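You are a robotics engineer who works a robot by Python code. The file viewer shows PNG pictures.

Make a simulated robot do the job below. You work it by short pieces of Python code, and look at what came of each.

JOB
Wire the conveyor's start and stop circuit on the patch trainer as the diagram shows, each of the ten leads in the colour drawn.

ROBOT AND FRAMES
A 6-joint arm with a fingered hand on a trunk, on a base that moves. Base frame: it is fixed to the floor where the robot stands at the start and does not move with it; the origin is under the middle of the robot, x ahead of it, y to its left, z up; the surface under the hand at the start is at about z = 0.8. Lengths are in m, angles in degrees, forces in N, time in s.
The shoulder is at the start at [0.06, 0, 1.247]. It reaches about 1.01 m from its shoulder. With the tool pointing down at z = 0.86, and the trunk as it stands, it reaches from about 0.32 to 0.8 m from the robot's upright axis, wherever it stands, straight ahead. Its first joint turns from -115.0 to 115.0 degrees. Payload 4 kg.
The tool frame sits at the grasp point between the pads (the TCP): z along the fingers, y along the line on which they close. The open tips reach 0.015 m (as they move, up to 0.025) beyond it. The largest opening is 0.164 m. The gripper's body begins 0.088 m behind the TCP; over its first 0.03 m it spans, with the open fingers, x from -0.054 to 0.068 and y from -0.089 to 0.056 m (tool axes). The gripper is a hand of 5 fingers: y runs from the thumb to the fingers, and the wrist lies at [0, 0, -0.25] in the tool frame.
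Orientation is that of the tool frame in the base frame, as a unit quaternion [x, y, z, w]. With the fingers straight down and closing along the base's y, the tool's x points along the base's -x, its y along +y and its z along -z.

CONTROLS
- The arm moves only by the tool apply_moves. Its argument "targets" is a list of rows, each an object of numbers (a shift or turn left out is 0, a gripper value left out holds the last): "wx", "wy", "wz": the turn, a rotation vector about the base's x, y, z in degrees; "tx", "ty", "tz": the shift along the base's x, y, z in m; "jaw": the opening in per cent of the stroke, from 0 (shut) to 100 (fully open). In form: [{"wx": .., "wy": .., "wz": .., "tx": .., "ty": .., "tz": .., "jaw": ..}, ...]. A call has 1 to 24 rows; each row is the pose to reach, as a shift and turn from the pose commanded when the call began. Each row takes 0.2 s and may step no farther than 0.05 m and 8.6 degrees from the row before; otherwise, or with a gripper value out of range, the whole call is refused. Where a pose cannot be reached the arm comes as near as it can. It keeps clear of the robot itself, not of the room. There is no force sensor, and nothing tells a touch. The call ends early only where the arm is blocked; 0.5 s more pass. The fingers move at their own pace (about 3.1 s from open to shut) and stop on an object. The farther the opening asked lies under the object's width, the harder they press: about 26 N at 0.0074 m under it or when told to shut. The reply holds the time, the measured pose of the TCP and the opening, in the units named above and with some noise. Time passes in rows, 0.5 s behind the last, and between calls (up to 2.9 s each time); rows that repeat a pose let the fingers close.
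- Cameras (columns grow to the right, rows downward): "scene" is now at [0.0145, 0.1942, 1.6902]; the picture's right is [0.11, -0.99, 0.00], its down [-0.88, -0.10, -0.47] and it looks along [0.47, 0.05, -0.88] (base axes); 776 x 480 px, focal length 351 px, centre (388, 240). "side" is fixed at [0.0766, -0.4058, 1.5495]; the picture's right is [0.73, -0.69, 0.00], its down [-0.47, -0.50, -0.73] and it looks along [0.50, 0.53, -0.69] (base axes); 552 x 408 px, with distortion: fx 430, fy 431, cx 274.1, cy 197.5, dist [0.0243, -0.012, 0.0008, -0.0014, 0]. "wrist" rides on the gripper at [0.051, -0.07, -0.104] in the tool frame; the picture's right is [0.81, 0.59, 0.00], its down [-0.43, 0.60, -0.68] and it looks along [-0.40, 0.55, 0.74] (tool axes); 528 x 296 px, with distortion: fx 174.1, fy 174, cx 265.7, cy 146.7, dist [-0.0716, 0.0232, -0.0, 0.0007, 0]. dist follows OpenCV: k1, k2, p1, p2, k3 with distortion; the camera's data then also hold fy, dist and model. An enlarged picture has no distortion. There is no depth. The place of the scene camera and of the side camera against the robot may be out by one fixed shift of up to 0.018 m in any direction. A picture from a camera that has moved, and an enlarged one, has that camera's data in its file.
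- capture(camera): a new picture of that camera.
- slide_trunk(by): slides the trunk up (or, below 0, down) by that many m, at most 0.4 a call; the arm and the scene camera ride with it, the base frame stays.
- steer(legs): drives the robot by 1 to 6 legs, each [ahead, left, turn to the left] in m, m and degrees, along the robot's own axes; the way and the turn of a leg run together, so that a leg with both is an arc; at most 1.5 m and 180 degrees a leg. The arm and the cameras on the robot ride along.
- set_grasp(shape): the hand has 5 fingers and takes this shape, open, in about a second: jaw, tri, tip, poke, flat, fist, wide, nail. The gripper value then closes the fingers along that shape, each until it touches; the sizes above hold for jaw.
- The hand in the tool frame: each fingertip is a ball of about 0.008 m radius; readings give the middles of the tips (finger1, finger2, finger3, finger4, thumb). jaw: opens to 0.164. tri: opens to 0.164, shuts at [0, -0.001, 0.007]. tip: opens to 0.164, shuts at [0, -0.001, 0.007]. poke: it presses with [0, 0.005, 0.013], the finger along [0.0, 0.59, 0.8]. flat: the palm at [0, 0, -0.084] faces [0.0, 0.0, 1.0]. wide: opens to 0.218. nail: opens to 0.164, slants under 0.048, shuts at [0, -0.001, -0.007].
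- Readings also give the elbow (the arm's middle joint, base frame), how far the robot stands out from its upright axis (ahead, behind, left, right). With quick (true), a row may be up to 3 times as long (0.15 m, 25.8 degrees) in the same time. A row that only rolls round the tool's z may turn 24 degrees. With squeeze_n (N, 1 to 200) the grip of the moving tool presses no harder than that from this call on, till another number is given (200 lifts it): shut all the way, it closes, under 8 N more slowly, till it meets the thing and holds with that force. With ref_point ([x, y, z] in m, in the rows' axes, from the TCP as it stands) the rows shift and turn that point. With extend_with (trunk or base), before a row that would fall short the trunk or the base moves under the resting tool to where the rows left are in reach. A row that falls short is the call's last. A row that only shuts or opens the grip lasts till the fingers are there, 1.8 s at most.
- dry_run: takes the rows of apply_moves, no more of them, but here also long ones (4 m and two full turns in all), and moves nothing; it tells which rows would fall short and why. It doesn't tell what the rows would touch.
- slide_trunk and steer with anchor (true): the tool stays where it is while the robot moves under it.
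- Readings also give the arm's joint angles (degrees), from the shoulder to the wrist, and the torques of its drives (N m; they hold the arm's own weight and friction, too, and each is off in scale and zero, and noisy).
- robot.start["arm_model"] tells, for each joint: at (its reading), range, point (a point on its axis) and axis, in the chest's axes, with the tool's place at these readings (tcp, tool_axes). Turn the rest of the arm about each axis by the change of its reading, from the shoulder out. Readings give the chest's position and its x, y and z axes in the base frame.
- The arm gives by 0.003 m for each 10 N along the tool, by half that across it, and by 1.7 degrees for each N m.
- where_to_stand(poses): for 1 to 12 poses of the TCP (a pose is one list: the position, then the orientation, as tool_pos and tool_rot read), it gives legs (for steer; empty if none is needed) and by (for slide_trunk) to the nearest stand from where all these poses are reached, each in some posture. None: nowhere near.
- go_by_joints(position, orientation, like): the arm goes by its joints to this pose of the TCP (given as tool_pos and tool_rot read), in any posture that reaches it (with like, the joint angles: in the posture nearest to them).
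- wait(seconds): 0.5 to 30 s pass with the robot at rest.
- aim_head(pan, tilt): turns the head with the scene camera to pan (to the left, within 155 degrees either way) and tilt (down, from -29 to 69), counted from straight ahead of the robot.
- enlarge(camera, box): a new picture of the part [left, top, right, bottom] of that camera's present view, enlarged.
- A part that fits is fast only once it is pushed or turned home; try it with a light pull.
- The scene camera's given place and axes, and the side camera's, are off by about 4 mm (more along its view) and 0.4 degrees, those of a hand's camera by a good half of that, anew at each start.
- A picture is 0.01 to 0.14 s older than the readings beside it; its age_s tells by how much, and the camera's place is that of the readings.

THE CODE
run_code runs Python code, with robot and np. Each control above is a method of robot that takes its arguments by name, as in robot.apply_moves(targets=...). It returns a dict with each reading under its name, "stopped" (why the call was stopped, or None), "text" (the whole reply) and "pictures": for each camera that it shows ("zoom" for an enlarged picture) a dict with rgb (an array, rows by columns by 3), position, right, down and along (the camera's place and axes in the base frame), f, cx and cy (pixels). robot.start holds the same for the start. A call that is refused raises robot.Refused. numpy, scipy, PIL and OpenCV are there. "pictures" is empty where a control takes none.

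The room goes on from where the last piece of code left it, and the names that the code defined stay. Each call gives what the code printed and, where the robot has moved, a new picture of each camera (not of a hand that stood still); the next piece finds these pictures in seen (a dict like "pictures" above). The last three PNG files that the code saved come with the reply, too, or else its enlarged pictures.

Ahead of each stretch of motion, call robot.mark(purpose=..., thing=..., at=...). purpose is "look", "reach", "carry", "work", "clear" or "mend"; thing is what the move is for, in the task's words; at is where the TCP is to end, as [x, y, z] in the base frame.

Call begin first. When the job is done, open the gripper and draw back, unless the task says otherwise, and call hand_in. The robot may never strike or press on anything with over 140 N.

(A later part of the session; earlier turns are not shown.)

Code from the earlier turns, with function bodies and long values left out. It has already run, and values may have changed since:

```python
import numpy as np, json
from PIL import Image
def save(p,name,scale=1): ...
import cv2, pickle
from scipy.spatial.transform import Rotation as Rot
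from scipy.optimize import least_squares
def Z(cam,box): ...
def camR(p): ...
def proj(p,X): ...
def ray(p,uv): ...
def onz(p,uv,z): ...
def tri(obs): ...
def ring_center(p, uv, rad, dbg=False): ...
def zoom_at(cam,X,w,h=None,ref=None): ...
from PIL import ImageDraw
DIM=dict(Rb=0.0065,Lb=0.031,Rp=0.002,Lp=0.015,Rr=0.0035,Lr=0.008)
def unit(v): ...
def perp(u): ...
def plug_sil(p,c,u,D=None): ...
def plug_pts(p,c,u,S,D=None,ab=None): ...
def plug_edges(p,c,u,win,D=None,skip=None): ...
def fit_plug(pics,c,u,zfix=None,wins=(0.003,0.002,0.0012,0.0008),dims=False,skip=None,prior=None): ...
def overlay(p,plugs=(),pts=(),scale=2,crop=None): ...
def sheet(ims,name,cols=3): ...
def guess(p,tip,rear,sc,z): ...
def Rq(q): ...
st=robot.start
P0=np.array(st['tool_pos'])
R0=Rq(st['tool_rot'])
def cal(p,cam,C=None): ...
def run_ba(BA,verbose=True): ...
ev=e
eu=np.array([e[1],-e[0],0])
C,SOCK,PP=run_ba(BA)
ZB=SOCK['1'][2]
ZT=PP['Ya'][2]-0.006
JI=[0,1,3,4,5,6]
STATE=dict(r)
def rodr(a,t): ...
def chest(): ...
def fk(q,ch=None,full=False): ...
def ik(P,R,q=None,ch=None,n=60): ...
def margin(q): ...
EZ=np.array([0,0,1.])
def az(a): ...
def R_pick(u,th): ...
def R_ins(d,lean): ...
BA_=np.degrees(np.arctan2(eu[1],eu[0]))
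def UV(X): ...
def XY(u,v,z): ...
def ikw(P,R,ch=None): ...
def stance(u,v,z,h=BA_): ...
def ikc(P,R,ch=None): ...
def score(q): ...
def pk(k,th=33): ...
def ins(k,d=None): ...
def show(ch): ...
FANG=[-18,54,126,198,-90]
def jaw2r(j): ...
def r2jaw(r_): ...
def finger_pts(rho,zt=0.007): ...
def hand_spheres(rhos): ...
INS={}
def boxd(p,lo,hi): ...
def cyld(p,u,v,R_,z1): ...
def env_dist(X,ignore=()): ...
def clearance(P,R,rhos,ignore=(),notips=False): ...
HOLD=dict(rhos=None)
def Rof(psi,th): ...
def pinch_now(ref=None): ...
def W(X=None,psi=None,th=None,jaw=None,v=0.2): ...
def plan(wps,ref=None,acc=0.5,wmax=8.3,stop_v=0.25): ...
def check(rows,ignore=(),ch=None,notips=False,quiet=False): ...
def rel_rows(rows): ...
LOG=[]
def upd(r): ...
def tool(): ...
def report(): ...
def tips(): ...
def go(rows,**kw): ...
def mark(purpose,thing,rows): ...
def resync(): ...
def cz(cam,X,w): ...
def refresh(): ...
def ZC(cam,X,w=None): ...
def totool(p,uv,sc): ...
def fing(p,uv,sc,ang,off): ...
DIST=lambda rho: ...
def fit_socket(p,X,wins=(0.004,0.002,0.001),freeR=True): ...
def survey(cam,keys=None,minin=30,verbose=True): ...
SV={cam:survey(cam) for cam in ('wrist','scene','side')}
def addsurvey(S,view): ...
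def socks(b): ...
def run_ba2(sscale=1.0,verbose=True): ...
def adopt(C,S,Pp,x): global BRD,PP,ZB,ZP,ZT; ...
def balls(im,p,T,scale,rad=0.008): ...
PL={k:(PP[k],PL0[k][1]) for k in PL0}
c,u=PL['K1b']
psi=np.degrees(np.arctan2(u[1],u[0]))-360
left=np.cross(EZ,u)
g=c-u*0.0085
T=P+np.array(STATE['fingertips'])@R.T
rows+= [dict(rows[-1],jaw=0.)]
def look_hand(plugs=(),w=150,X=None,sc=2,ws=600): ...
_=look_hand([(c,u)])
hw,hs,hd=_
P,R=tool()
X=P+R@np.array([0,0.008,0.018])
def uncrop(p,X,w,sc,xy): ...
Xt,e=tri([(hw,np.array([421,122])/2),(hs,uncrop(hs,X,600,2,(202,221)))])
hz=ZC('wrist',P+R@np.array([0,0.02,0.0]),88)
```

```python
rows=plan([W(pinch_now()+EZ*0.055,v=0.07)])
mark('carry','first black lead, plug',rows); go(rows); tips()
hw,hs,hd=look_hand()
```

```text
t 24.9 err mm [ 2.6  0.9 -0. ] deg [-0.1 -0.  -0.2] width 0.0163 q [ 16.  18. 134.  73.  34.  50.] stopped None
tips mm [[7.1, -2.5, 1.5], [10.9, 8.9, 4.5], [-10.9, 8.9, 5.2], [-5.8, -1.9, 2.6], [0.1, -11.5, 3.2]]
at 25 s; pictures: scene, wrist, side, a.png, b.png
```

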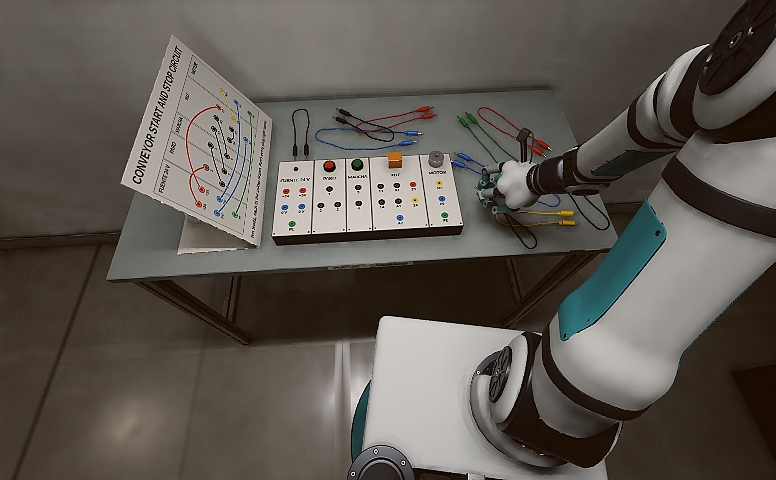

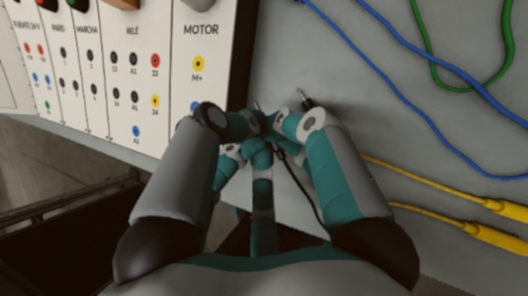

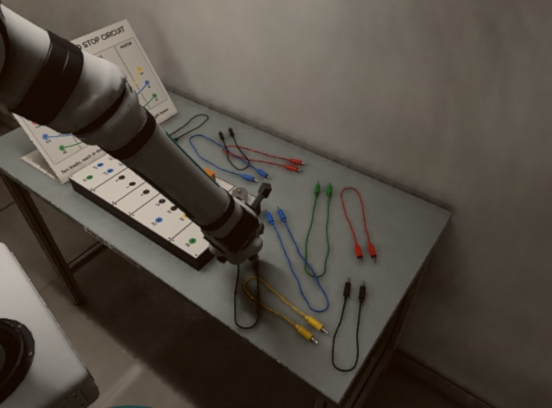

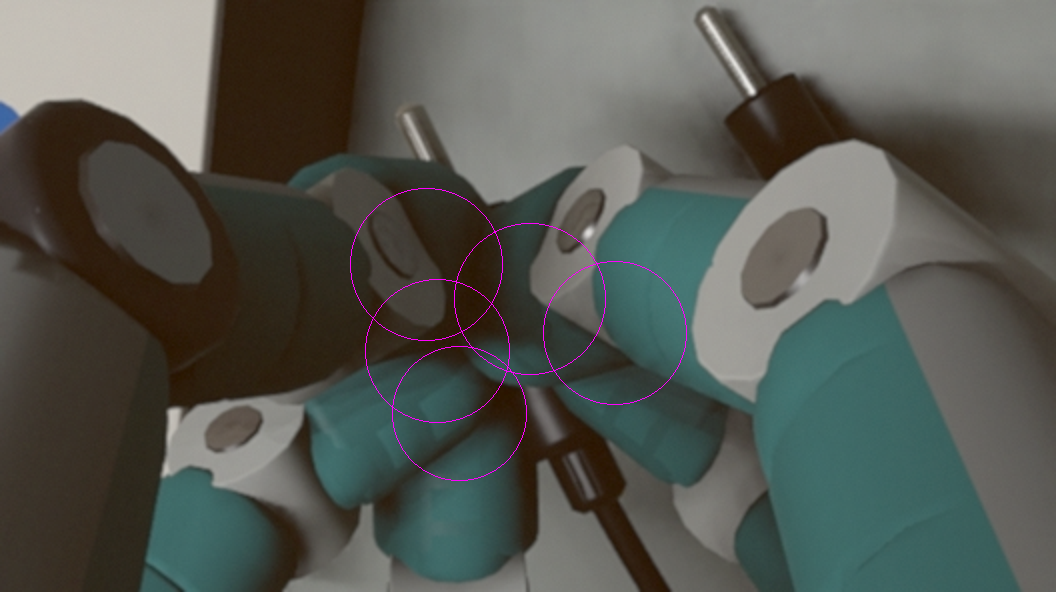

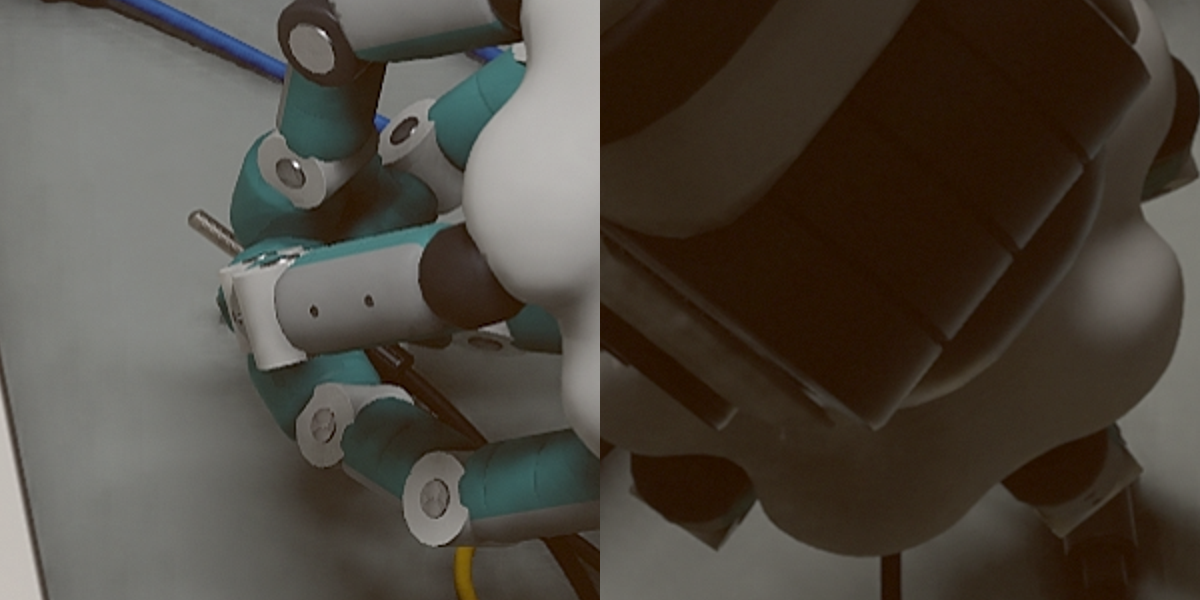

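```python
# tool pose from the wrist picture's own camera pose
pw=st['pictures']['wrist']; Rc_=camR(pw)@R0; pc_=R0.T@(np.array(pw['position'])-P0); print(pc_,Rc_)
RC_NOM=np.array([unit([0.809,0.588,0]),unit([-0.4335,0.5966,-0.6754]),unit([-0.397,0.5465,0.7374])]); u_,s_,v_=np.linalg.svd(RC_NOM); RC_NOM=u_@v_
PC_NOM=np.array([0.0509,-0.0700,-0.1040])
def tool_from(p):
    p=p.get('raw',p); R=camR(p).T@RC_NOM; return np.array(p['position'])-R@PC_NOM,R
for nm,p,(P_,R_) in (('start',pw,(P0,R0)),('hover',SV['wrist']['A1t'][0],(np.array(LOG[5]['tool_pos']),Rq(LOG[5]['tool_rot']))),('now',hw,tool())):
    Pp,Rp=tool_from(p); print(nm,(Pp-P_)*1e3,Rot.from_matrix(Rp@R_.T).as_rotvec(degrees=True),R_.T@(np.array(p.get('raw',p)['position'])-P_))
P,R=tool_from(hw); X=tool()[0]+tool()[1]@np.array([0,0.008,0.018])
Xt,e=tri([(hw,np.array([412,119])/2),(hs,uncrop(hs,X,600,2,(197,218)))]); print('tip ball',e,R.T@(Xt-P))
Xr,e=tri([(hw,np.array([602,500])/2),(hs,uncrop(hs,X,600,2,(404,365)))]); print('relief end',e,R.T@(Xr-P),np.linalg.norm(Xr-Xt))
print([ (l['clock'],l['tool_pos']) for l in LOG])
for da in (-90,-60,-30,0,30,60,90):
    s=''
    for lean in (48,25,0):
        R_=Rof(BA_+180+da,-lean); q=ikc(SOCK['A1t']+EZ*0.02-R_@np.array([0,.012,.008]),R_); s+=str(np.round(q[JI]).astype(int))
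    print(da,s)
```

```text
[ 0.0509 -0.0696 -0.1027] [[ 0.8088  0.5881 -0.    ]
 [-0.4332  0.5958 -0.6763]
 [-0.3977  0.547   0.7366]]
start [ 0.0826  0.487  -1.1988] [ 0.0547 -0.0406 -0.0139] [ 0.0509 -0.0696 -0.1027]
hover [ 3.1062 -0.1915 -3.1354] [-0.0988  0.2952 -0.0037] [ 0.0538 -0.07   -0.1   ]
now [-0.5011  0.0018 -2.2572] [-0.1182  0.0862  0.0759] [ 0.0505 -0.0687 -0.1022]
tip ball [np.float64(9.031741005976511e-05), np.float64(9.031741005974519e-05)] [-0.0006 -0.0161  0.0296]
relief end [np.float64(0.0001758039326907426), np.float64(0.00017580393269074943)] [-0.0013  0.0237 -0.0032] 0.05152339921312259
[(2.0, [0.3598, -0.0737, 1.1294]), (4.4, [0.3634, -0.0748, 0.9783]), (5.3, [0.3633, -0.0747, 0.9779]), (9.2, [0.3582, -0.0022, 0.9308]), (12.3, [0.3912, 0.0413, 0.8844]), (12.8, [0.3912, 0.0412, 0.8845]), (14.5, [0.4127, 0.068, 0.8261]), (20.5, [0.4142, 0.0669, 0.8239]), (21.1, [0.4142, 0.0669, 0.8239]), (24.9, [0.4146, 0.0681, 0.8784])]
-90 [-44  51  86 -39  78 144][-37  39  96 -26  60 133][-26  31 105   0  45 106]
-60 [-47  40 107 -59  59 141][-38  31 109 -37  45 116][-26  30 106   0  44  76]
-30 [-45  30 127 -92  42 148][-36  25 121 -47  28  97][-26  29 107   0  44  46]
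0 [ -34   24  139 -147   33  168][-30  21 127 -45  11  61][-26  29 108   0  43  15]
30 [ -16   24  139  146   33 -168][-21  21 127  45  12 -62][-25  29 108   0  43 -16]
60 [  -5   30  126   92   43 -148][-14  25 120  47  29 -97][-24  29 107   0  44 -46]
90 [  -3   40  107   59   60 -141][ -12   31  109   37   45 -116][-24  30 106   0  44 -76]
at 25 s; pictures: none, as the robot has not moved
```

```python
PC_NOM=np.array([0.0509,-0.0696,-0.1033]); RC_NOM=Rc_.copy()
DIST=lambda rho: np.radians(np.interp(rho,[0.008,0.031,0.09],[-42,-27,9]))
HOLD_T=np.array(STATE['fingertips'])
def hand_spheres_T(T):
    S=[];names=[]
    for i,(an,t) in enumerate(zip(FANG,T)):
        e=az(an); n=np.cross(EZ,e); B,M,D,Tp=finger_pts(t@e,t[2]); lat=t@n
        for p,q,r0,r1,k,l0,l1 in ((Tp,D,.009,.010,4,1,.8),(D,M,.010,.012,4,.8,.5),(M,B,.0125,.012,5,.5,0)):
            for f in np.linspace(0,1,k):
                w=p+(q-p)*f; S.append([*(e*w[0]+EZ*w[1]+n*lat*(l0+(l1-l0)*f)),r0+(r1-r0)*f]); names.append('f%d'%(i+1)+('tip' if p is Tp and f==0 else ''))
        S.append([*(e*0.036+EZ*-0.108),0.023]); names.append('palm')
    for z,r_ in ((-0.13,0.046),(-0.17,0.045),(-0.21,0.05),(-0.25,0.06)): S.append([0,0,z,r_]); names.append('wrist')
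    S.append([0.053,-0.073,-0.112,0.022]); names.append('cam'); S.append([0.038,-0.052,-0.125,0.014]); names.append('cam')
    return np.array(S),names
def hand_spheres(rhos):
    if np.ndim(rhos)==2: return hand_spheres_T(np.array(rhos))
    return hand_spheres_T(np.array([az(a)*r_+EZ*0.0063 for a,r_ in zip(FANG,rhos)]))
HOLD['rhos']=HOLD_T
GP=np.array([0,0.0089,0.0085])  # plug axis point between the tips
LEADS={'R_a':('24L','1'),'R_b':('24R','23'),'K_a':('2L','3'),'K_b':('2R','13'),'K_c':('4','A1t'),'K_d':('14','A1b'),'Y':('24','M+'),'B_a':('0R','M-'),'B_b':('0L','A2'),'G':('PEL','PER')}
def blockers(k,da,beta=48,hgt=0.021):
    global INS
    keep=INS; INS={j:1 for j in SOCK if j!=k}; bl={}
    for lean,h,rh in ((beta,hgt,HOLD_T),(beta/2,hgt,HOLD_T),(4,hgt-0.004,HOLD_T),(4,hgt-0.004,[0.026]*5),(4,hgt+0.015,[0.026]*5)):
        R_=Rof(BA_+180+da,-lean)
        for d,n,_ in clearance(SOCK[k]+EZ*h-R_@GP,R_,rh,ignore=('board',)):
            if d<2.0: bl[n.replace('plug ','')]=min(d,bl.get(n.replace('plug ',''),9))
    INS=keep; return bl
DAS=list(range(-110,111,10)); BL={k:{da:blockers(k,da) for da in DAS} for k in SOCK}
FIXED={'table','wall','PARO','MARCHA','lamp','relay','motor','card'}
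def feas(k,done): return [da for da in DAS if not(set(BL[k][da])&(FIXED|set(done)))]
for k in ('A1t','23','3','24R'): print(k,{da:list(b) for da,b in BL[k].items() if da%30==0})
from functools import lru_cache
@lru_cache(None)
def solve(done):
    left=[l for l,(a,b) in LEADS.items() if a not in done]
    if not left: return 99,[]
    best=(0,[])
    for l in left:
        for a,b in (LEADS[l],LEADS[l][::-1]):
            n=min(len(feas(a,done)),len(feas(b,done|{a})))
            if n>best[0]:
                m,seq=solve(done|{a,b})
                if min(n,m)>best[0]: best=(min(n,m),[(a,b)]+seq)
    return best
for l,(a,b) in LEADS.items(): print(l,solve(frozenset((a,b))))
```

```text
A1t {-90: ['13', '3', '14'], -60: ['13', '4', '2R', 'A1b', '23'], -30: ['A1b', '14', '13', '23'], 0: ['A2', 'A1b', '24', '14'], 30: ['A1b', '24', '23', '13'], 60: ['23', 'PER', 'A1b', 'M-', '13'], 90: ['23', 'M+', '24']}
23 {-90: ['13', 'A1t', 'A1b', 'relay'], -60: ['14', 'A1t', '13', '24', '4'], -30: ['24', 'A1b', 'A2', 'A1t'], 0: ['24', 'A1b'], 30: ['24', 'PER', 'A1t'], 60: ['M-', 'M+', '24', 'A1t'], 90: ['M+', 'M-', 'motor']}
3 {-90: ['1', '2R'], -60: ['2L', '1', '2R', '4', '0R'], -30: ['4'], 0: ['4', '2R', '14'], 30: ['4', '13'], 60: ['13', 'A1b', '14', 'A2', '4'], 90: ['24', '13', 'A1t', '14']}
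24R {-90: ['card', '24L', '0L'], -60: ['card', '24L', '0R'], -30: ['0R', '0L', '24L'], 0: ['2L', '0R', '0L'], 30: ['0R', '2L', '24L'], 60: ['2R', '1', '0R', '2L', '24L'], 90: ['1', '4', '2L']}
R_a (2, [('24R', '23'), ('2L', '3'), ('4', 'A1t'), ('13', '2R'), ('14', 'A1b'), ('24', 'M+'), ('0R', 'M-'), ('0L', 'A2'), ('PEL', 'PER')])
R_b (2, [('24L', '1'), ('2L', '3'), ('4', 'A1t'), ('13', '2R'), ('14', 'A1b'), ('24', 'M+'), ('0R', 'M-'), ('0L', 'A2'), ('PEL', 'PER')])
K_a (2, [('24R', '23'), ('24L', '1'), ('4', 'A1t'), ('13', '2R'), ('14', 'A1b'), ('24', 'M+'), ('0R', 'M-'), ('0L', 'A2'), ('PEL', 'PER')])
K_b (1, [('24L', '1'), ('24R', '23'), ('2L', '3'), ('4', 'A1t'), ('14', 'A1b'), ('24', 'M+'), ('0R', 'M-'), ('0L', 'A2'), ('PEL', 'PER')])
K_c (1, [('24L', '1'), ('24R', '23'), ('2L', '3'), ('13', '2R'), ('14', 'A1b'), ('24', 'M+'), ('0R', 'M-'), ('0L', 'A2'), ('PEL', 'PER')])
K_d (1, [('24L', '1'), ('2L', '3'), ('2R', '13'), ('4', 'A1t'), ('24R', '23'), ('24', 'M+'), ('0R', 'M-'), ('0L', 'A2'), ('PEL', 'PER')])
Y (1, [('24L', '1'), ('24R', '23'), ('4', 'A1t'), ('2L', '3'), ('13', '2R'), ('A1b', '14'), ('0R', 'M-'), ('0L', 'A2'), ('PEL', 'PER')])
B_a (1, [('24L', '1'), ('24R', '23'), ('2L', '3'), ('4', 'A1t'), ('13', '2R'), ('14', 'A1b'), ('24', 'M+'), ('0L', 'A2'), ('PEL', 'PER')])
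B_b (1, [('24L', '1'), ('2R', '13'), ('4', 'A1t'), ('14', 'A1b'), ('24R', '23'), ('2L', '3'), ('24', 'M+'), ('0R', 'M-'), ('PEL', 'PER')])
G (1, [('24L', '1'), ('2R', '13'), ('4', 'A1t'), ('14', 'A1b'), ('24', 'M+'), ('0L', 'A2'), ('24R', '23'), ('0R', 'M-'), ('2L', '3')])
at 25 s; pictures: none, as the robot has not moved
```

```python
TIP=np.array([-0.0006,-0.0176,0.0309])
S_=SOCK['A1t']; t0=pinch_now(TIP); print(UV(t0))
rows=plan([W(XY(0.445,0.085,ZB+0.055),-280,0,v=0.15),W(S_+EZ*0.035-ev*0.012,-238,-46,v=0.15),W(S_+EZ*0.009,-235,-50.5,v=0.06)],ref=TIP)
if check(rows):
    mark('carry','first black lead, plug to A1 (upper)',rows); go(rows); tips()
hw,hs,hd=look_hand(X=S_+EZ*0.015,w=120)
```

```text
[0.4419 0.0133 0.8638]
16 rows; joints [-48.  15. 104. -55.  33.  64.] [ 12.  40. 130.  57.  66. 140.] jump 16 OK | nearest [(14.7, 'board', 'f5', 15), (36.5, 'relay', 'f2tip', 15), (43.9, 'MARCHA', 'f1', 15)]
t 29.1 err mm [1.6 1.1 0.2] deg [ 0.1 -0.   0. ] width 0.0136 q [-48.  39. 104. -56.  66. 140.] stopped None
tips mm [[7.0, -2.2, 3.0], [11.7, 9.5, 5.6], [-10.9, 9.7, 5.6], [-7.4, -1.9, 3.4], [0.0, -12.9, 5.6]]
at 30 s; pictures: scene, wrist, side, a.png, b.png
```

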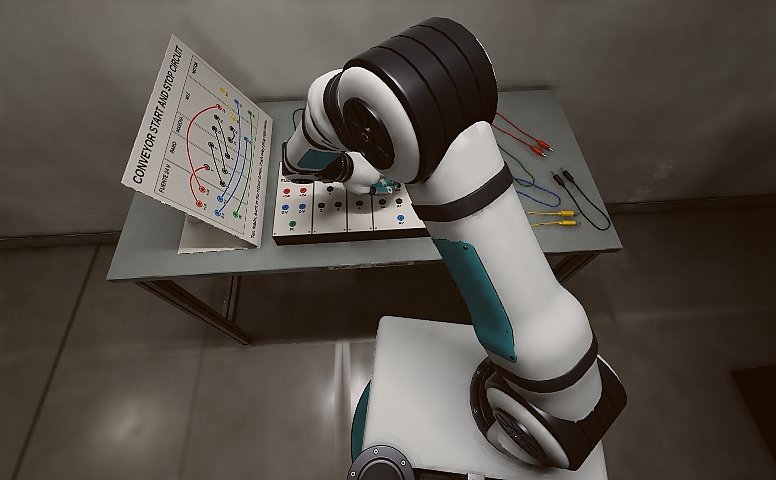

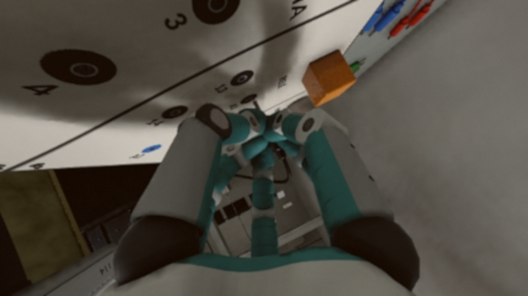

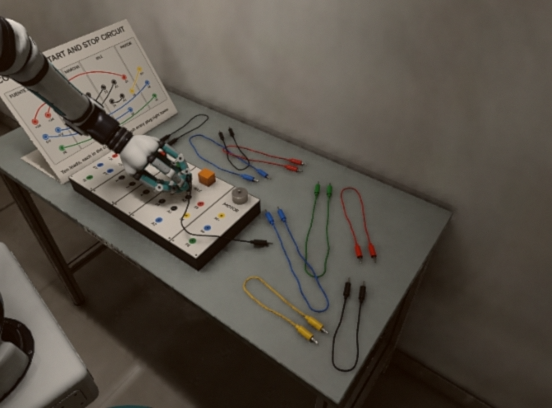

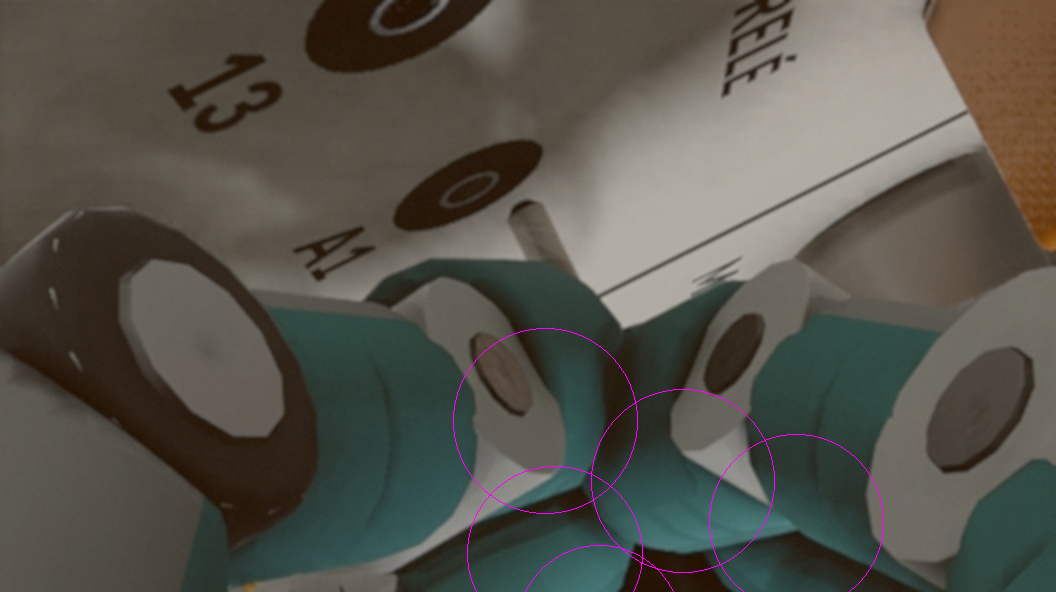

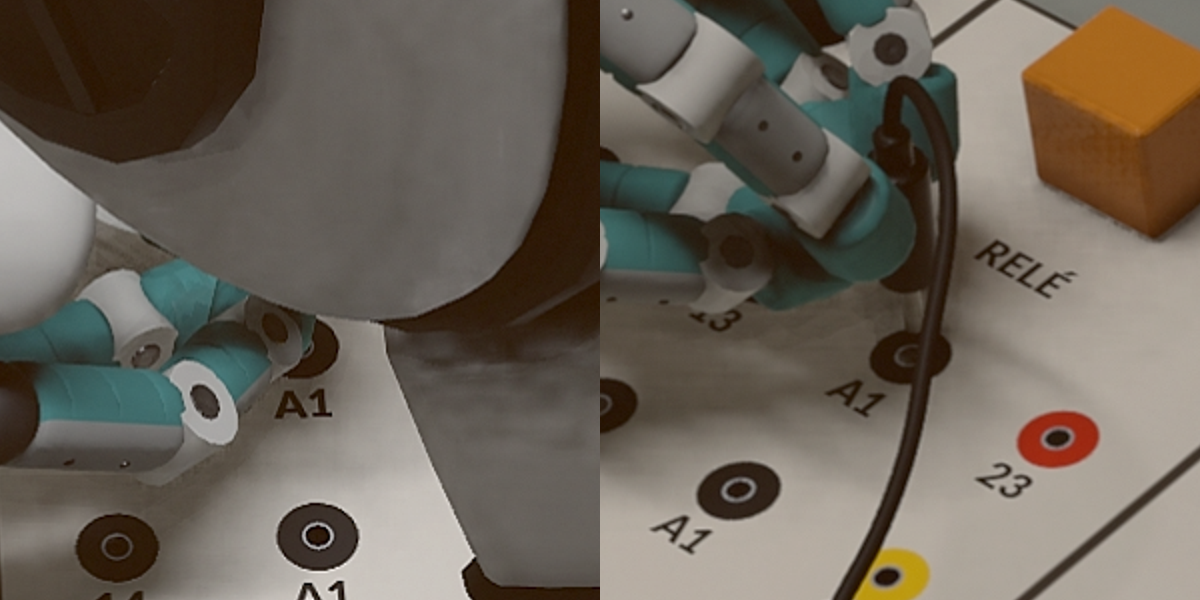

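```python
def register(cam,keys,sig=None,verbose=True,minin=26):
    """small pose correction of a camera, from the sockets it sees now"""
    S=survey(cam,keys,minin=minin,verbose=verbose)
    sig=sig or {'wrist':[1.2]*3+[0.25]*3,'scene':[0.8]*3+[0.08]*3,'side':[0.3]*3+[0.02]*3}[cam]
    obs=[(z,proj(z,X)[0],k,n) for k,(z,X,_,n) in S.items()]
    def f(x):
        r=[x/np.array(sig)]
        for z,uv,k,n in obs:
            q=cal(z,cam,{cam:x}); d=(SOCK[k]-q['position'])@q['along']; r.append((proj(q,SOCK[k])[0]-uv)*d/q['f']*1e3/(0.08 if n>40 else 0.2))
        return np.concatenate(r)
    s=least_squares(f,np.zeros(6),loss='soft_l1',f_scale=2.)
    if verbose: print(' ->',np.round(s.x,2),'rms',round(float(np.sqrt(np.mean(s.fun[6:]**2))),2) if obs else None)
    REG[cam]=s.x; return s.x
REG={k:np.zeros(6) for k in ('scene','side','wrist')}
def ZR(cam,X,w=None):
    z=ZC(cam,X,w); return cal(z,cam,REG)
def near(k,n=8): return sorted(SOCK,key=lambda j:np.linalg.norm(SOCK[j]-SOCK[k]))[:n]
for cam in ('wrist','side','scene'): register(cam,near('A1t',11))
hw=ZR('wrist',S_+EZ*0.008); hd=ZR('side',S_+EZ*0.02)
P,R=tool_from(hw); a_t=unit([0.014,-0.772,0.636]); u=R@a_t; c=P+R@TIP-u*(DIM['Lp']+DIM['Lb']/2)
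overlay(hw,[(c,u)],pts=[S_],scale=2).save('a.png'); overlay(hd,[(c,u)],pts=[S_],scale=4,crop=(S_+EZ*0.025,900)).save('b.png')
print((P+R@TIP-S_)*1e3,u)
```

```text
wrist A1t(0.9,-5.3|8.4,47) 13(0.5,-3.9|8.4,48) 14(-1.2,-4.3|8.4,48) A2(-2.5,-5.8|8.2,44) 4(-1.5,-2.3|8.4,41)
 -> [-0.41 -1.92  0.    0.03  0.01  0.02] rms 0.25
side A1t(-0.0,0.0|8.0,39) 23(-0.0,-0.1|7.9,46) A1b(-0.1,-0.1|7.9,48) 24(-0.1,-0.1|7.8,35) 14(-0.1,-0.1|8.0,47) A2(-0.1,-0.1|8.0,48) M+(-0.1,-0.1|7.8,48) 4(-0.0,-0.0|8.1,45) M-(0.1,-0.1|8.0,48)
 -> [-0.08 -0.03  0.15 -0.   -0.   -0.  ] rms 0.47
scene A1b(-0.2,-0.2|8.1,48) 14(-0.3,-0.2|8.2,48) A2(-0.2,-0.2|8.0,48) 4(-0.2,-0.2|8.2,48)
 -> [-0.04 -0.01 -0.2  -0.01  0.01  0.01] rms 0.27
[2.4184 2.031  6.1331] [ 0.0093  0.0075 -0.9999]
at 35 s; pictures: a.png, b.png
```

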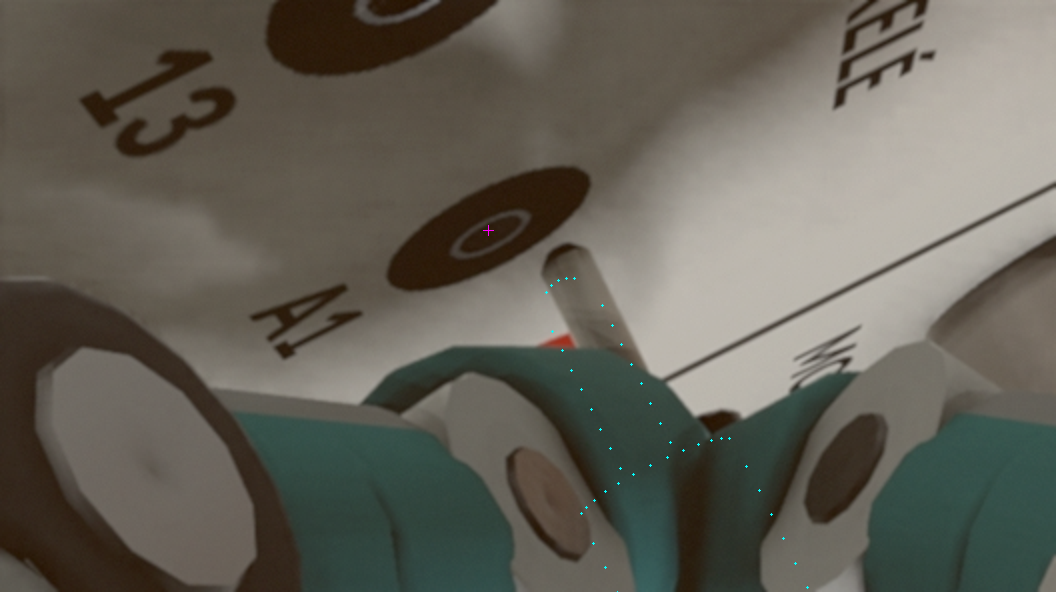

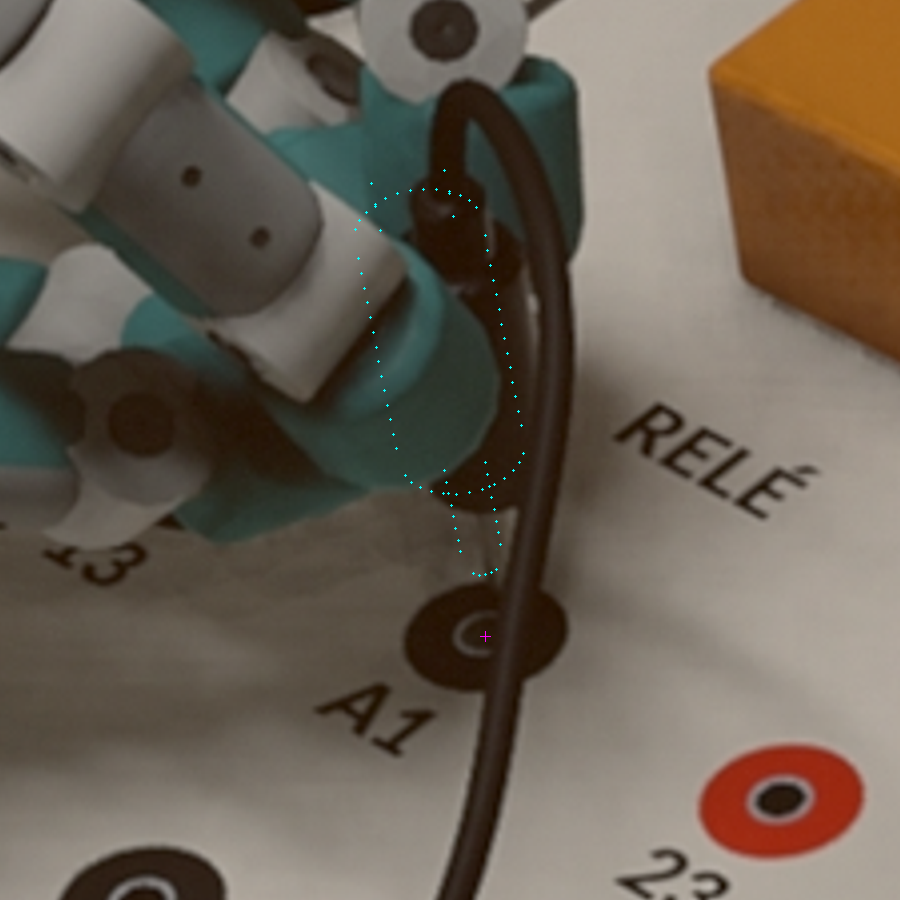

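```python
def enh(p,X,wmm,out=520,pts=(),plugs=(),grid=True):
    """contrast-stretched crop round X, wmm wide; returns image and a function from crop pixels to picture pixels"""
    q=proj(p,X)[0]; ppm=p['f']/((X-p['position'])@p['along']); w=wmm*1e-3*ppm; s=out/w; x0,y0=q[0]-w/2,q[1]-w/2
    M=np.array([[1/s,0,x0],[0,1/s,y0]]); im=cv2.warpAffine(np.asarray(p['rgb']).astype(np.float32),M,(out,out),flags=cv2.INTER_CUBIC|cv2.WARP_INVERSE_MAP)
    v=im[im.sum(2)>1]; lo,hi=(np.percentile(v,0.5),np.percentile(v,99.5)) if len(v) else (0,255)
    im=Image.fromarray((255*np.clip((im-lo)/(hi-lo+1e-6),0,1)**0.7).astype(np.uint8)); d=ImageDraw.Draw(im)
    to=lambda Y:(proj(p,Y)-[x0,y0])*s
    for c,u in plugs:
        for q in to(plug_pts(p,c,u,plug_sil(p,c,u))[0]): d.ellipse([q[0]-1,q[1]-1,q[0]+1,q[1]+1],fill=(0,255,255))
    for Y in pts:
        q=to(Y)[0]; d.line([q[0]-5,q[1],q[0]+5,q[1]],fill=(255,0,255)); d.line([q[0],q[1]-5,q[0],q[1]+5],fill=(255,0,255))
    return im,(lambda xy:np.array([x0,y0])+np.array(xy)/s)
hw2=ZR('wrist',S_+EZ*0.05)
A=[enh(hd,S_+EZ*0.01,30),enh(hd,S_+EZ*0.05,30),enh(hw,S_+EZ*0.008,24),enh(hw2,S_+EZ*0.052,36)]
sheet([a[0] for a in A],'a.png',2)
```

```text
at 37 s; pictures: a.png
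```

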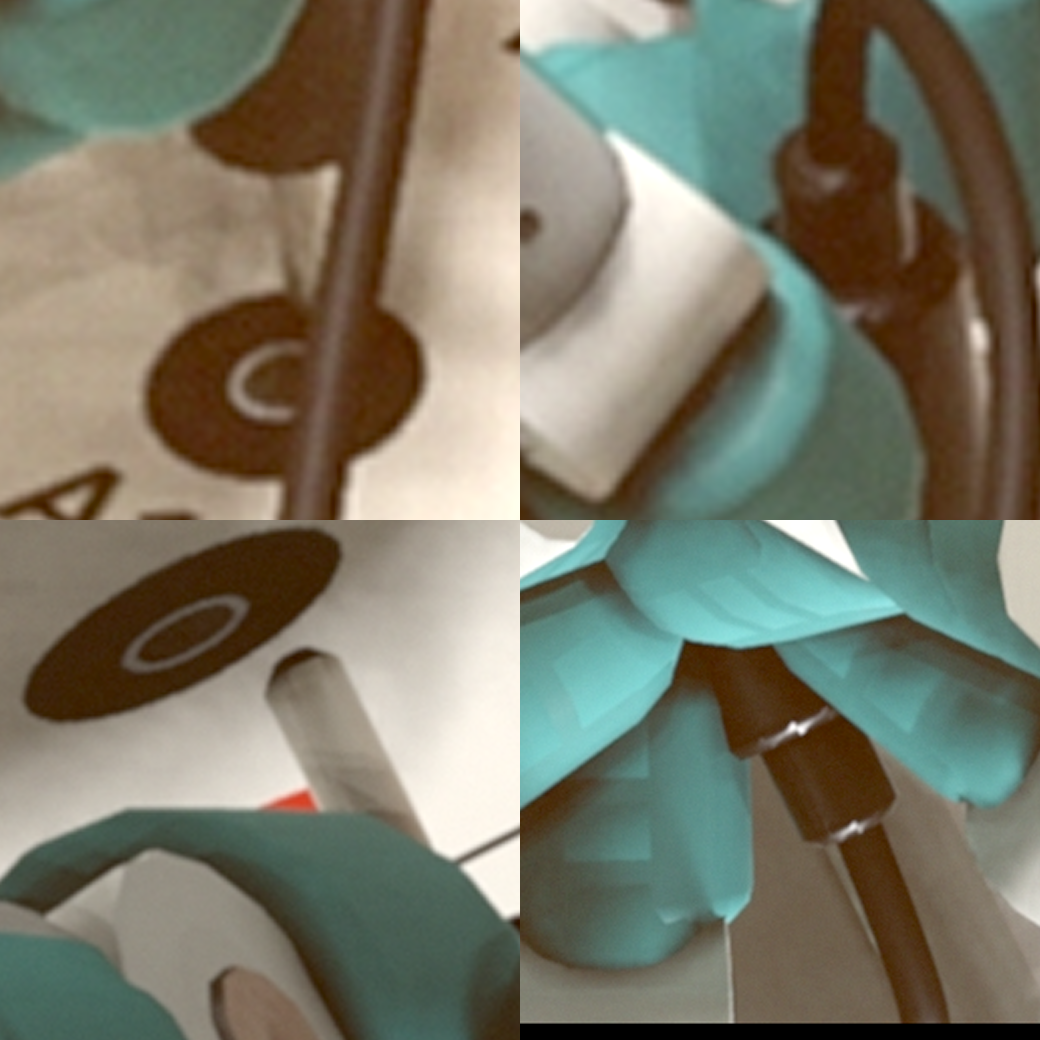

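```python
def solve_plug(obs,t0,u0,prior=None):
    """obs: (picture, uv, distance from the tip along the plug)"""
    a,b=perp(u0)
    def un(x): return t0+x[:3]*1e-3,unit(u0+(a*x[3]+b*x[4])*0.02)
    def f(x):
        t,u=un(x); r=[x*0.02]
        for p,uv,s in obs:
            X=t-u*s; r.append((proj(p,X)[0]-uv)*((X-p['position'])@p['along'])/p['f']*1e3)
        if prior: r.append(prior(t,u))
        return np.concatenate(r)
    s=least_squares(f,np.zeros(5)); return (*un(s.x),np.round(s.fun[5:],2))
t,u,res=solve_plug([(hd,A[1][1]((318,163)),0.053),(hw2,A[3][1]((332,306)),0.053),(hw,A[2][1]((297,136)),0.0),(hd,A[0][1]((292,95)),0.016)],P+R@TIP,u)
print((t-S_)*1e3,u,res); P,R=tool_from(hw)
def tool_reg(p):
    R=camR(p).T@RC_CAL; return np.array(p['position'])-R@PC_CAL,R
q=cal(pw,'wrist'); RC_CAL=camR(q)@R0; PC_CAL=PC_NOM+R0.T@(q['position']-np.array(pw['position']))
P,R=tool_reg(hw); print('tool: registered - reading',(P-tool()[0])*1e3,'in hand',R.T@(t-P),R.T@u,np.degrees(np.arctan2(-(R.T@u)[1],(R.T@u)[2])))
c=t-u*(DIM['Lp']+DIM['Lb']/2)
sheet([enh(hd,S_+EZ*0.03,60,plugs=[(c,u)])[0],enh(hw,S_+EZ*0.01,40,plugs=[(c,u)])[0],enh(hw2,S_+EZ*0.045,40,plugs=[(c,u)])[0]],'a.png')
```

```text
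[4.0126 1.4685 4.0782] [ 0.0071  0.0728 -0.9973] [ 0.07 -0.16 -0.19 -0.23  0.24  0.17 -0.19  0.14]
tool: registered - reading [ 1.3074  1.1059 -4.9034] in hand [-0.    -0.017  0.032] [ 0.05   -0.8047  0.5916] 53.6740961584671
at 37 s; pictures: a.png
```

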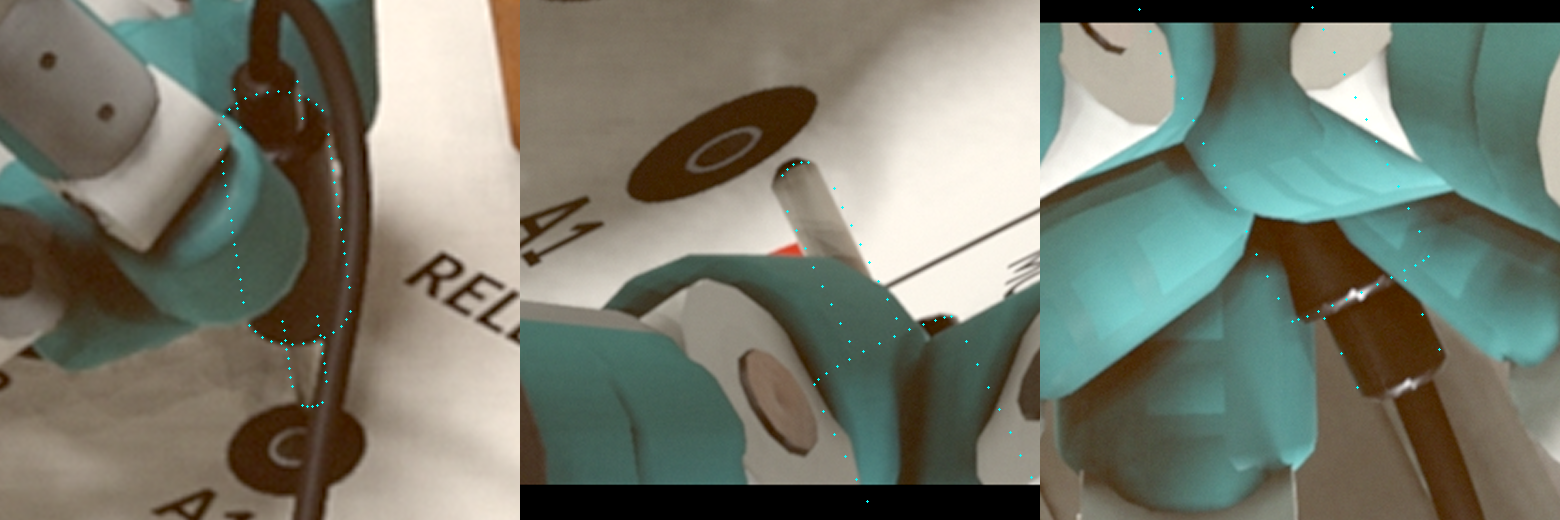

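```python
TIP=R.T@(t-P); AXT=R.T@u
d=S_+EZ*0.0025-t
rows=plan([W(pinch_now(TIP)+d,v=0.015)],ref=TIP); go(rows); tips()
def pinview(k,ws=26):
    refresh()
    for cam in ('wrist','side'): register(cam,near(k,11),verbose=False)
    S_=SOCK[k]; hw=ZR('wrist',S_+EZ*0.008); hd=ZR('side',S_+EZ*0.02); P,R=tool_reg(hw); t=P+R@TIP; u=R@AXT; c=t-u*(DIM['Lp']+DIM['Lb']/2)
    print('reg',np.round(REG['wrist'],2),'tool reg-reading',np.round((P-tool()[0])*1e3,1),'tip-socket',np.round((t-S_)*1e3,2),'axis',u)
    A=[enh(hw,S_+EZ*0.004,ws,plugs=[(c,u)],pts=[S_]),enh(hd,S_+EZ*0.022,64,plugs=[(c,u)],pts=[S_]),enh(ZR('wrist',S_+EZ*0.045),S_+EZ*0.04,44,plugs=[(c,u)])]
    sheet([a[0] for a in A],'a.png'); return A,hw,hd,t,u
A,hw,hd,t,u=pinview('A1t')
```

```text
t 40.3 err mm [ 2.5  1.8 -1.2] deg [0.2 0.1 0.1] width 0.0122 q [-48.  39. 105. -56.  65. 141.] stopped None
tips mm [[6.1, -1.7, 2.8], [11.2, 8.9, 6.0], [-10.9, 9.7, 5.6], [-5.6, -2.2, 2.9], [-0.4, -11.8, 5.1]]
reg [-0.06 -3.18  0.1   0.2   0.    0.06] tool reg-reading [ 0.4  0.3 -3.7] tip-socket [ 0.05 -0.06  2.24] axis [ 0.0069  0.0746 -0.9972]
at 43 s; pictures: scene, wrist, side, a.png
```

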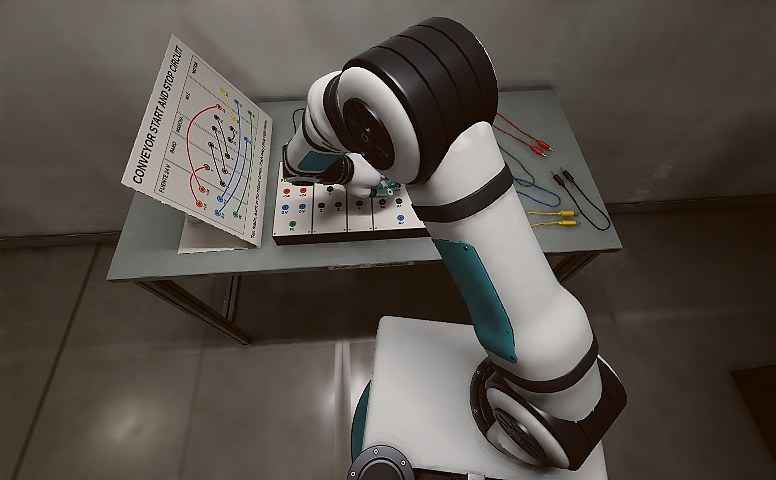

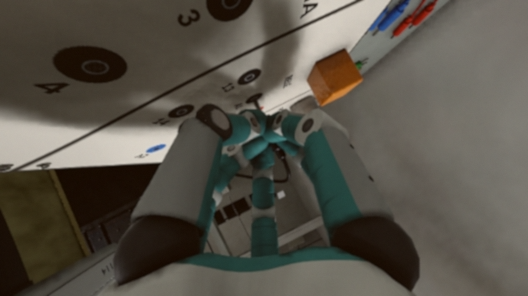

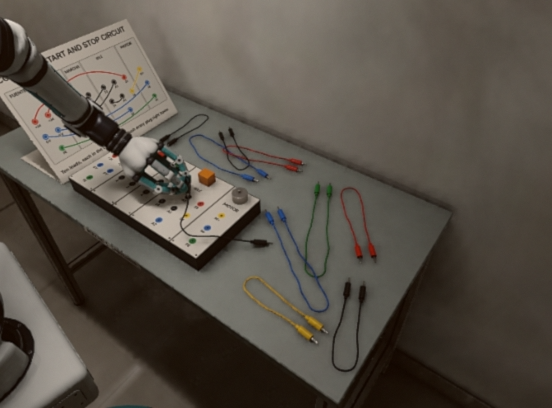

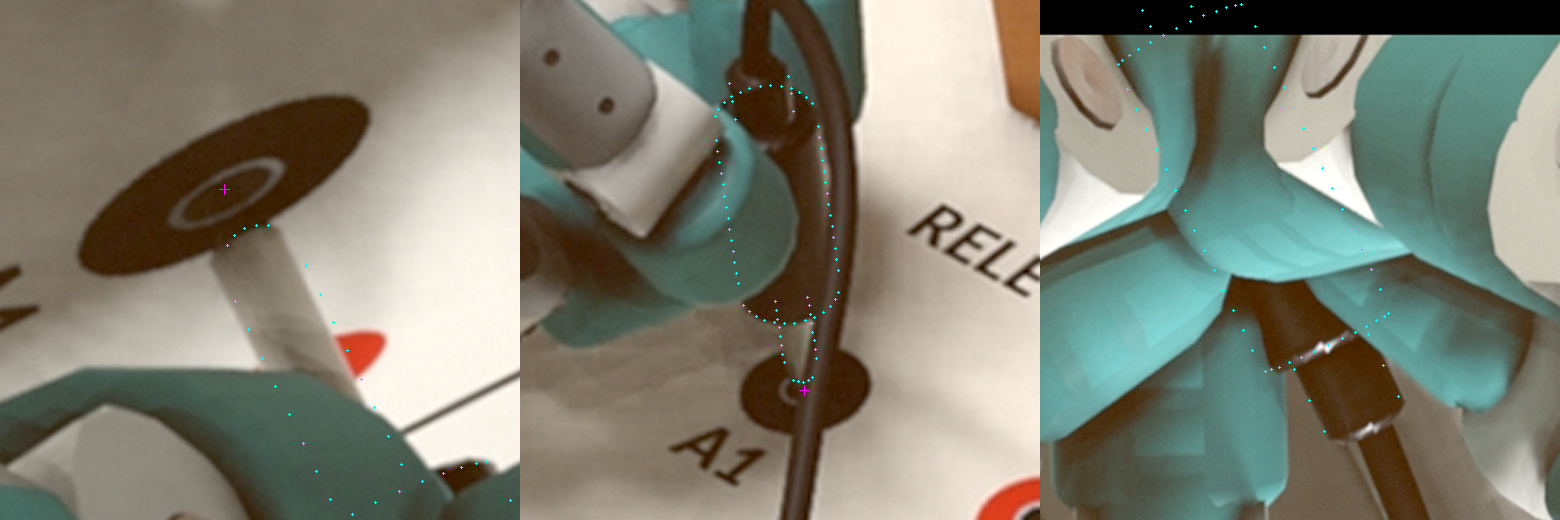

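```python
rows=plan([W(pinch_now(TIP)-EZ*0.009,v=0.015)],ref=TIP); mark('work','plug into A1 (upper)',rows); go(rows); tips()
A,hw,hd,t,u=pinview('A1t')
```

```text
t 44.4 err mm [1.9 0.8 0.1] deg [-0.  -0.1  0.2] width 0.0122 q [-48.  40. 104. -56.  65. 142.] stopped None
tips mm [[6.1, -1.7, 2.8], [11.2, 8.9, 6.0], [-10.9, 9.7, 5.6], [-5.6, -2.2, 2.9], [0.6, -10.9, 5.2]]
reg [-0.16 -2.06  0.17  0.11  0.07  0.02] tool reg-reading [ 1.1  1.3 -3.4] tip-socket [ 0.19 -0.17 -5.13] axis [ 0.0082  0.0723 -0.9974]
at 48 s; pictures: scene, wrist, side, a.png
```

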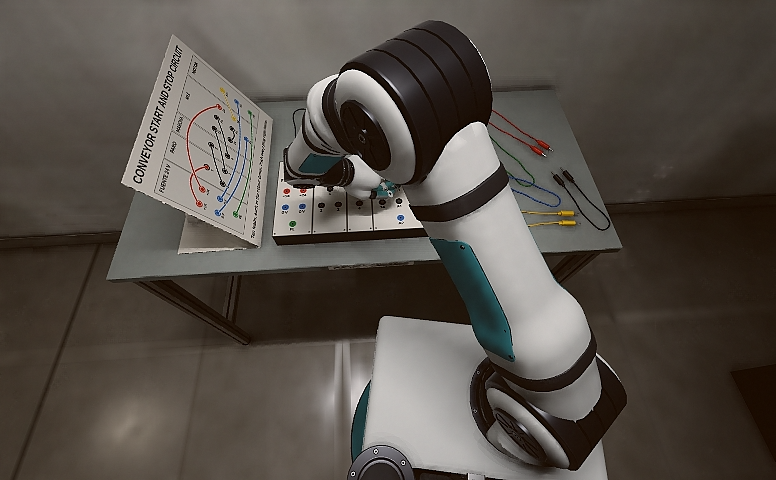

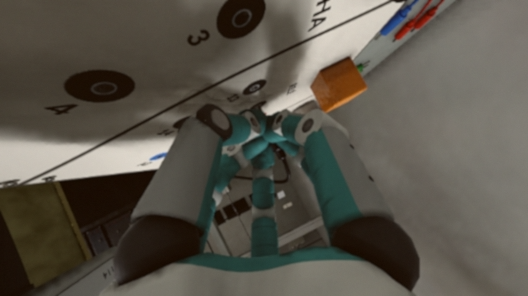

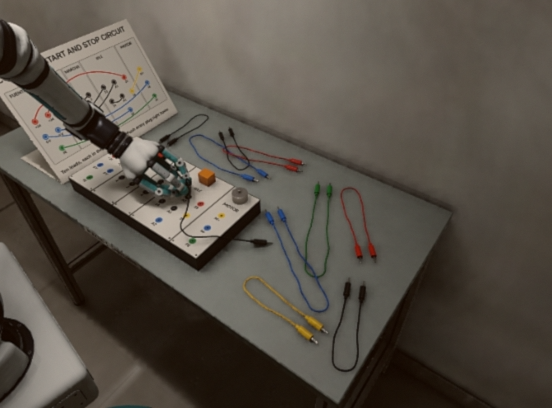

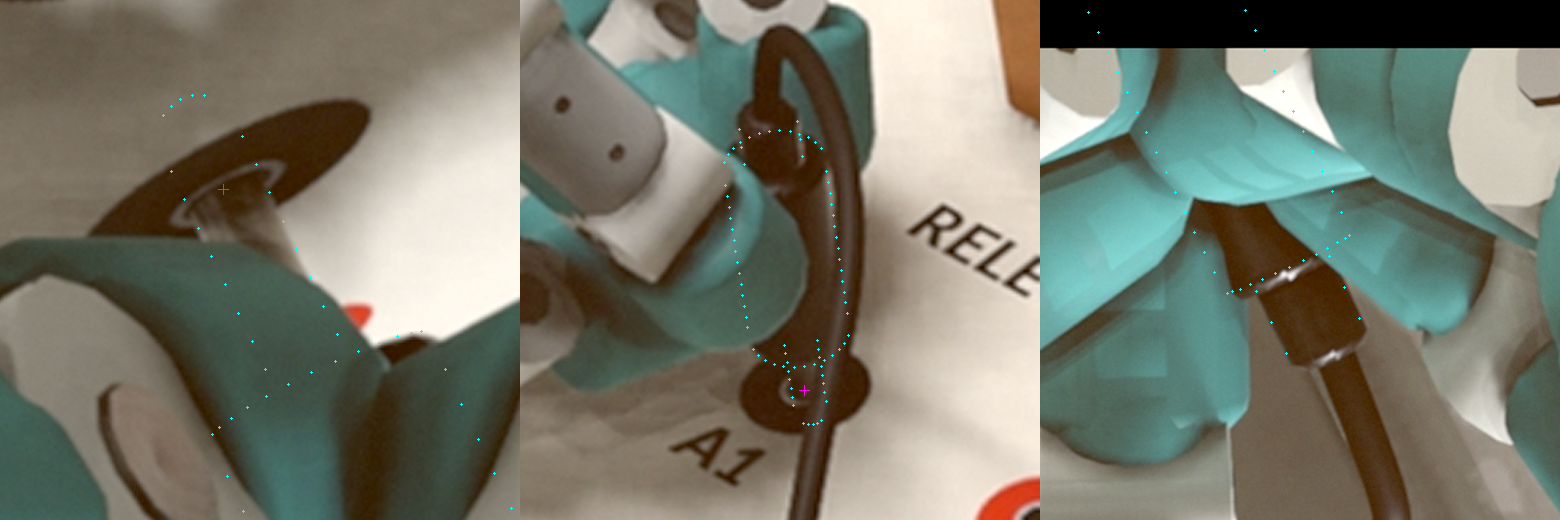

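```python
GP=np.array([0,0.0113,0.008]); g0=pinch_now(GP)
rows=plan([W(g0+np.array([0.0002,0.001,-0.0025]),th=-40,v=0.02),W(g0+np.array([0.0004,0.002,-0.007]),th=-24,v=0.02)],ref=GP,wmax=5)
check(rows); go(rows); tips()
def seatview(k):
    refresh()
    for cam in ('wrist','side'): register(cam,near(k,11),verbose=False)
    S_=SOCK[k]; hw=ZR('wrist',S_+EZ*0.015,110); hd=ZR('side',S_+EZ*0.02); hs=ZR('scene',S_+EZ*0.02); P,R=tool_reg(hw); pl=[(S_+EZ*DIM['Lb']/2,-EZ)]
    print('tips over socket',np.round(((P+np.array(STATE['fingertips'])@R.T-S_)@np.stack([eu,ev,EZ]).T)*1e3,1).tolist())
    A=[enh(p,S_+EZ*0.02,72,plugs=pl,pts=[S_]) for p in (hw,hd,hs)]; sheet([a[0] for a in A],'a.png'); return A,hw,hd,hs
A,hw,hd,hs=seatview('A1t')
```

```text
6 rows; joints [-47.  31. 105. -53.  48. 117.] [-38.  38. 108. -33.  62. 139.] jump 5 OK | nearest [(8.8, 'board', 'f5', 0), (32.6, 'relay', 'f2', 5), (41.6, 'MARCHA', 'f1', 0)]
t 51.3 err mm [ 0.8  2.3 -0.6] deg [-0.1 -0.   0.3] width 0.004 q [-38.  31. 107. -33.  48. 117.] stopped None
tips mm [[8.0, -2.1, 5.8], [11.6, 11.9, 6.9], [-10.9, 11.5, 7.3], [-7.9, -2.0, 6.0], [0.2, -12.7, 8.3]]
tips over socket [[1.6, 19.2, 21.7], [10.4, 8.7, 26.4], [-10.1, -0.6, 26.0], [-12.8, 12.4, 21.6], [-9.2, 23.7, 15.1]]
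at 51 s; pictures: scene, wrist, side, a.png
```

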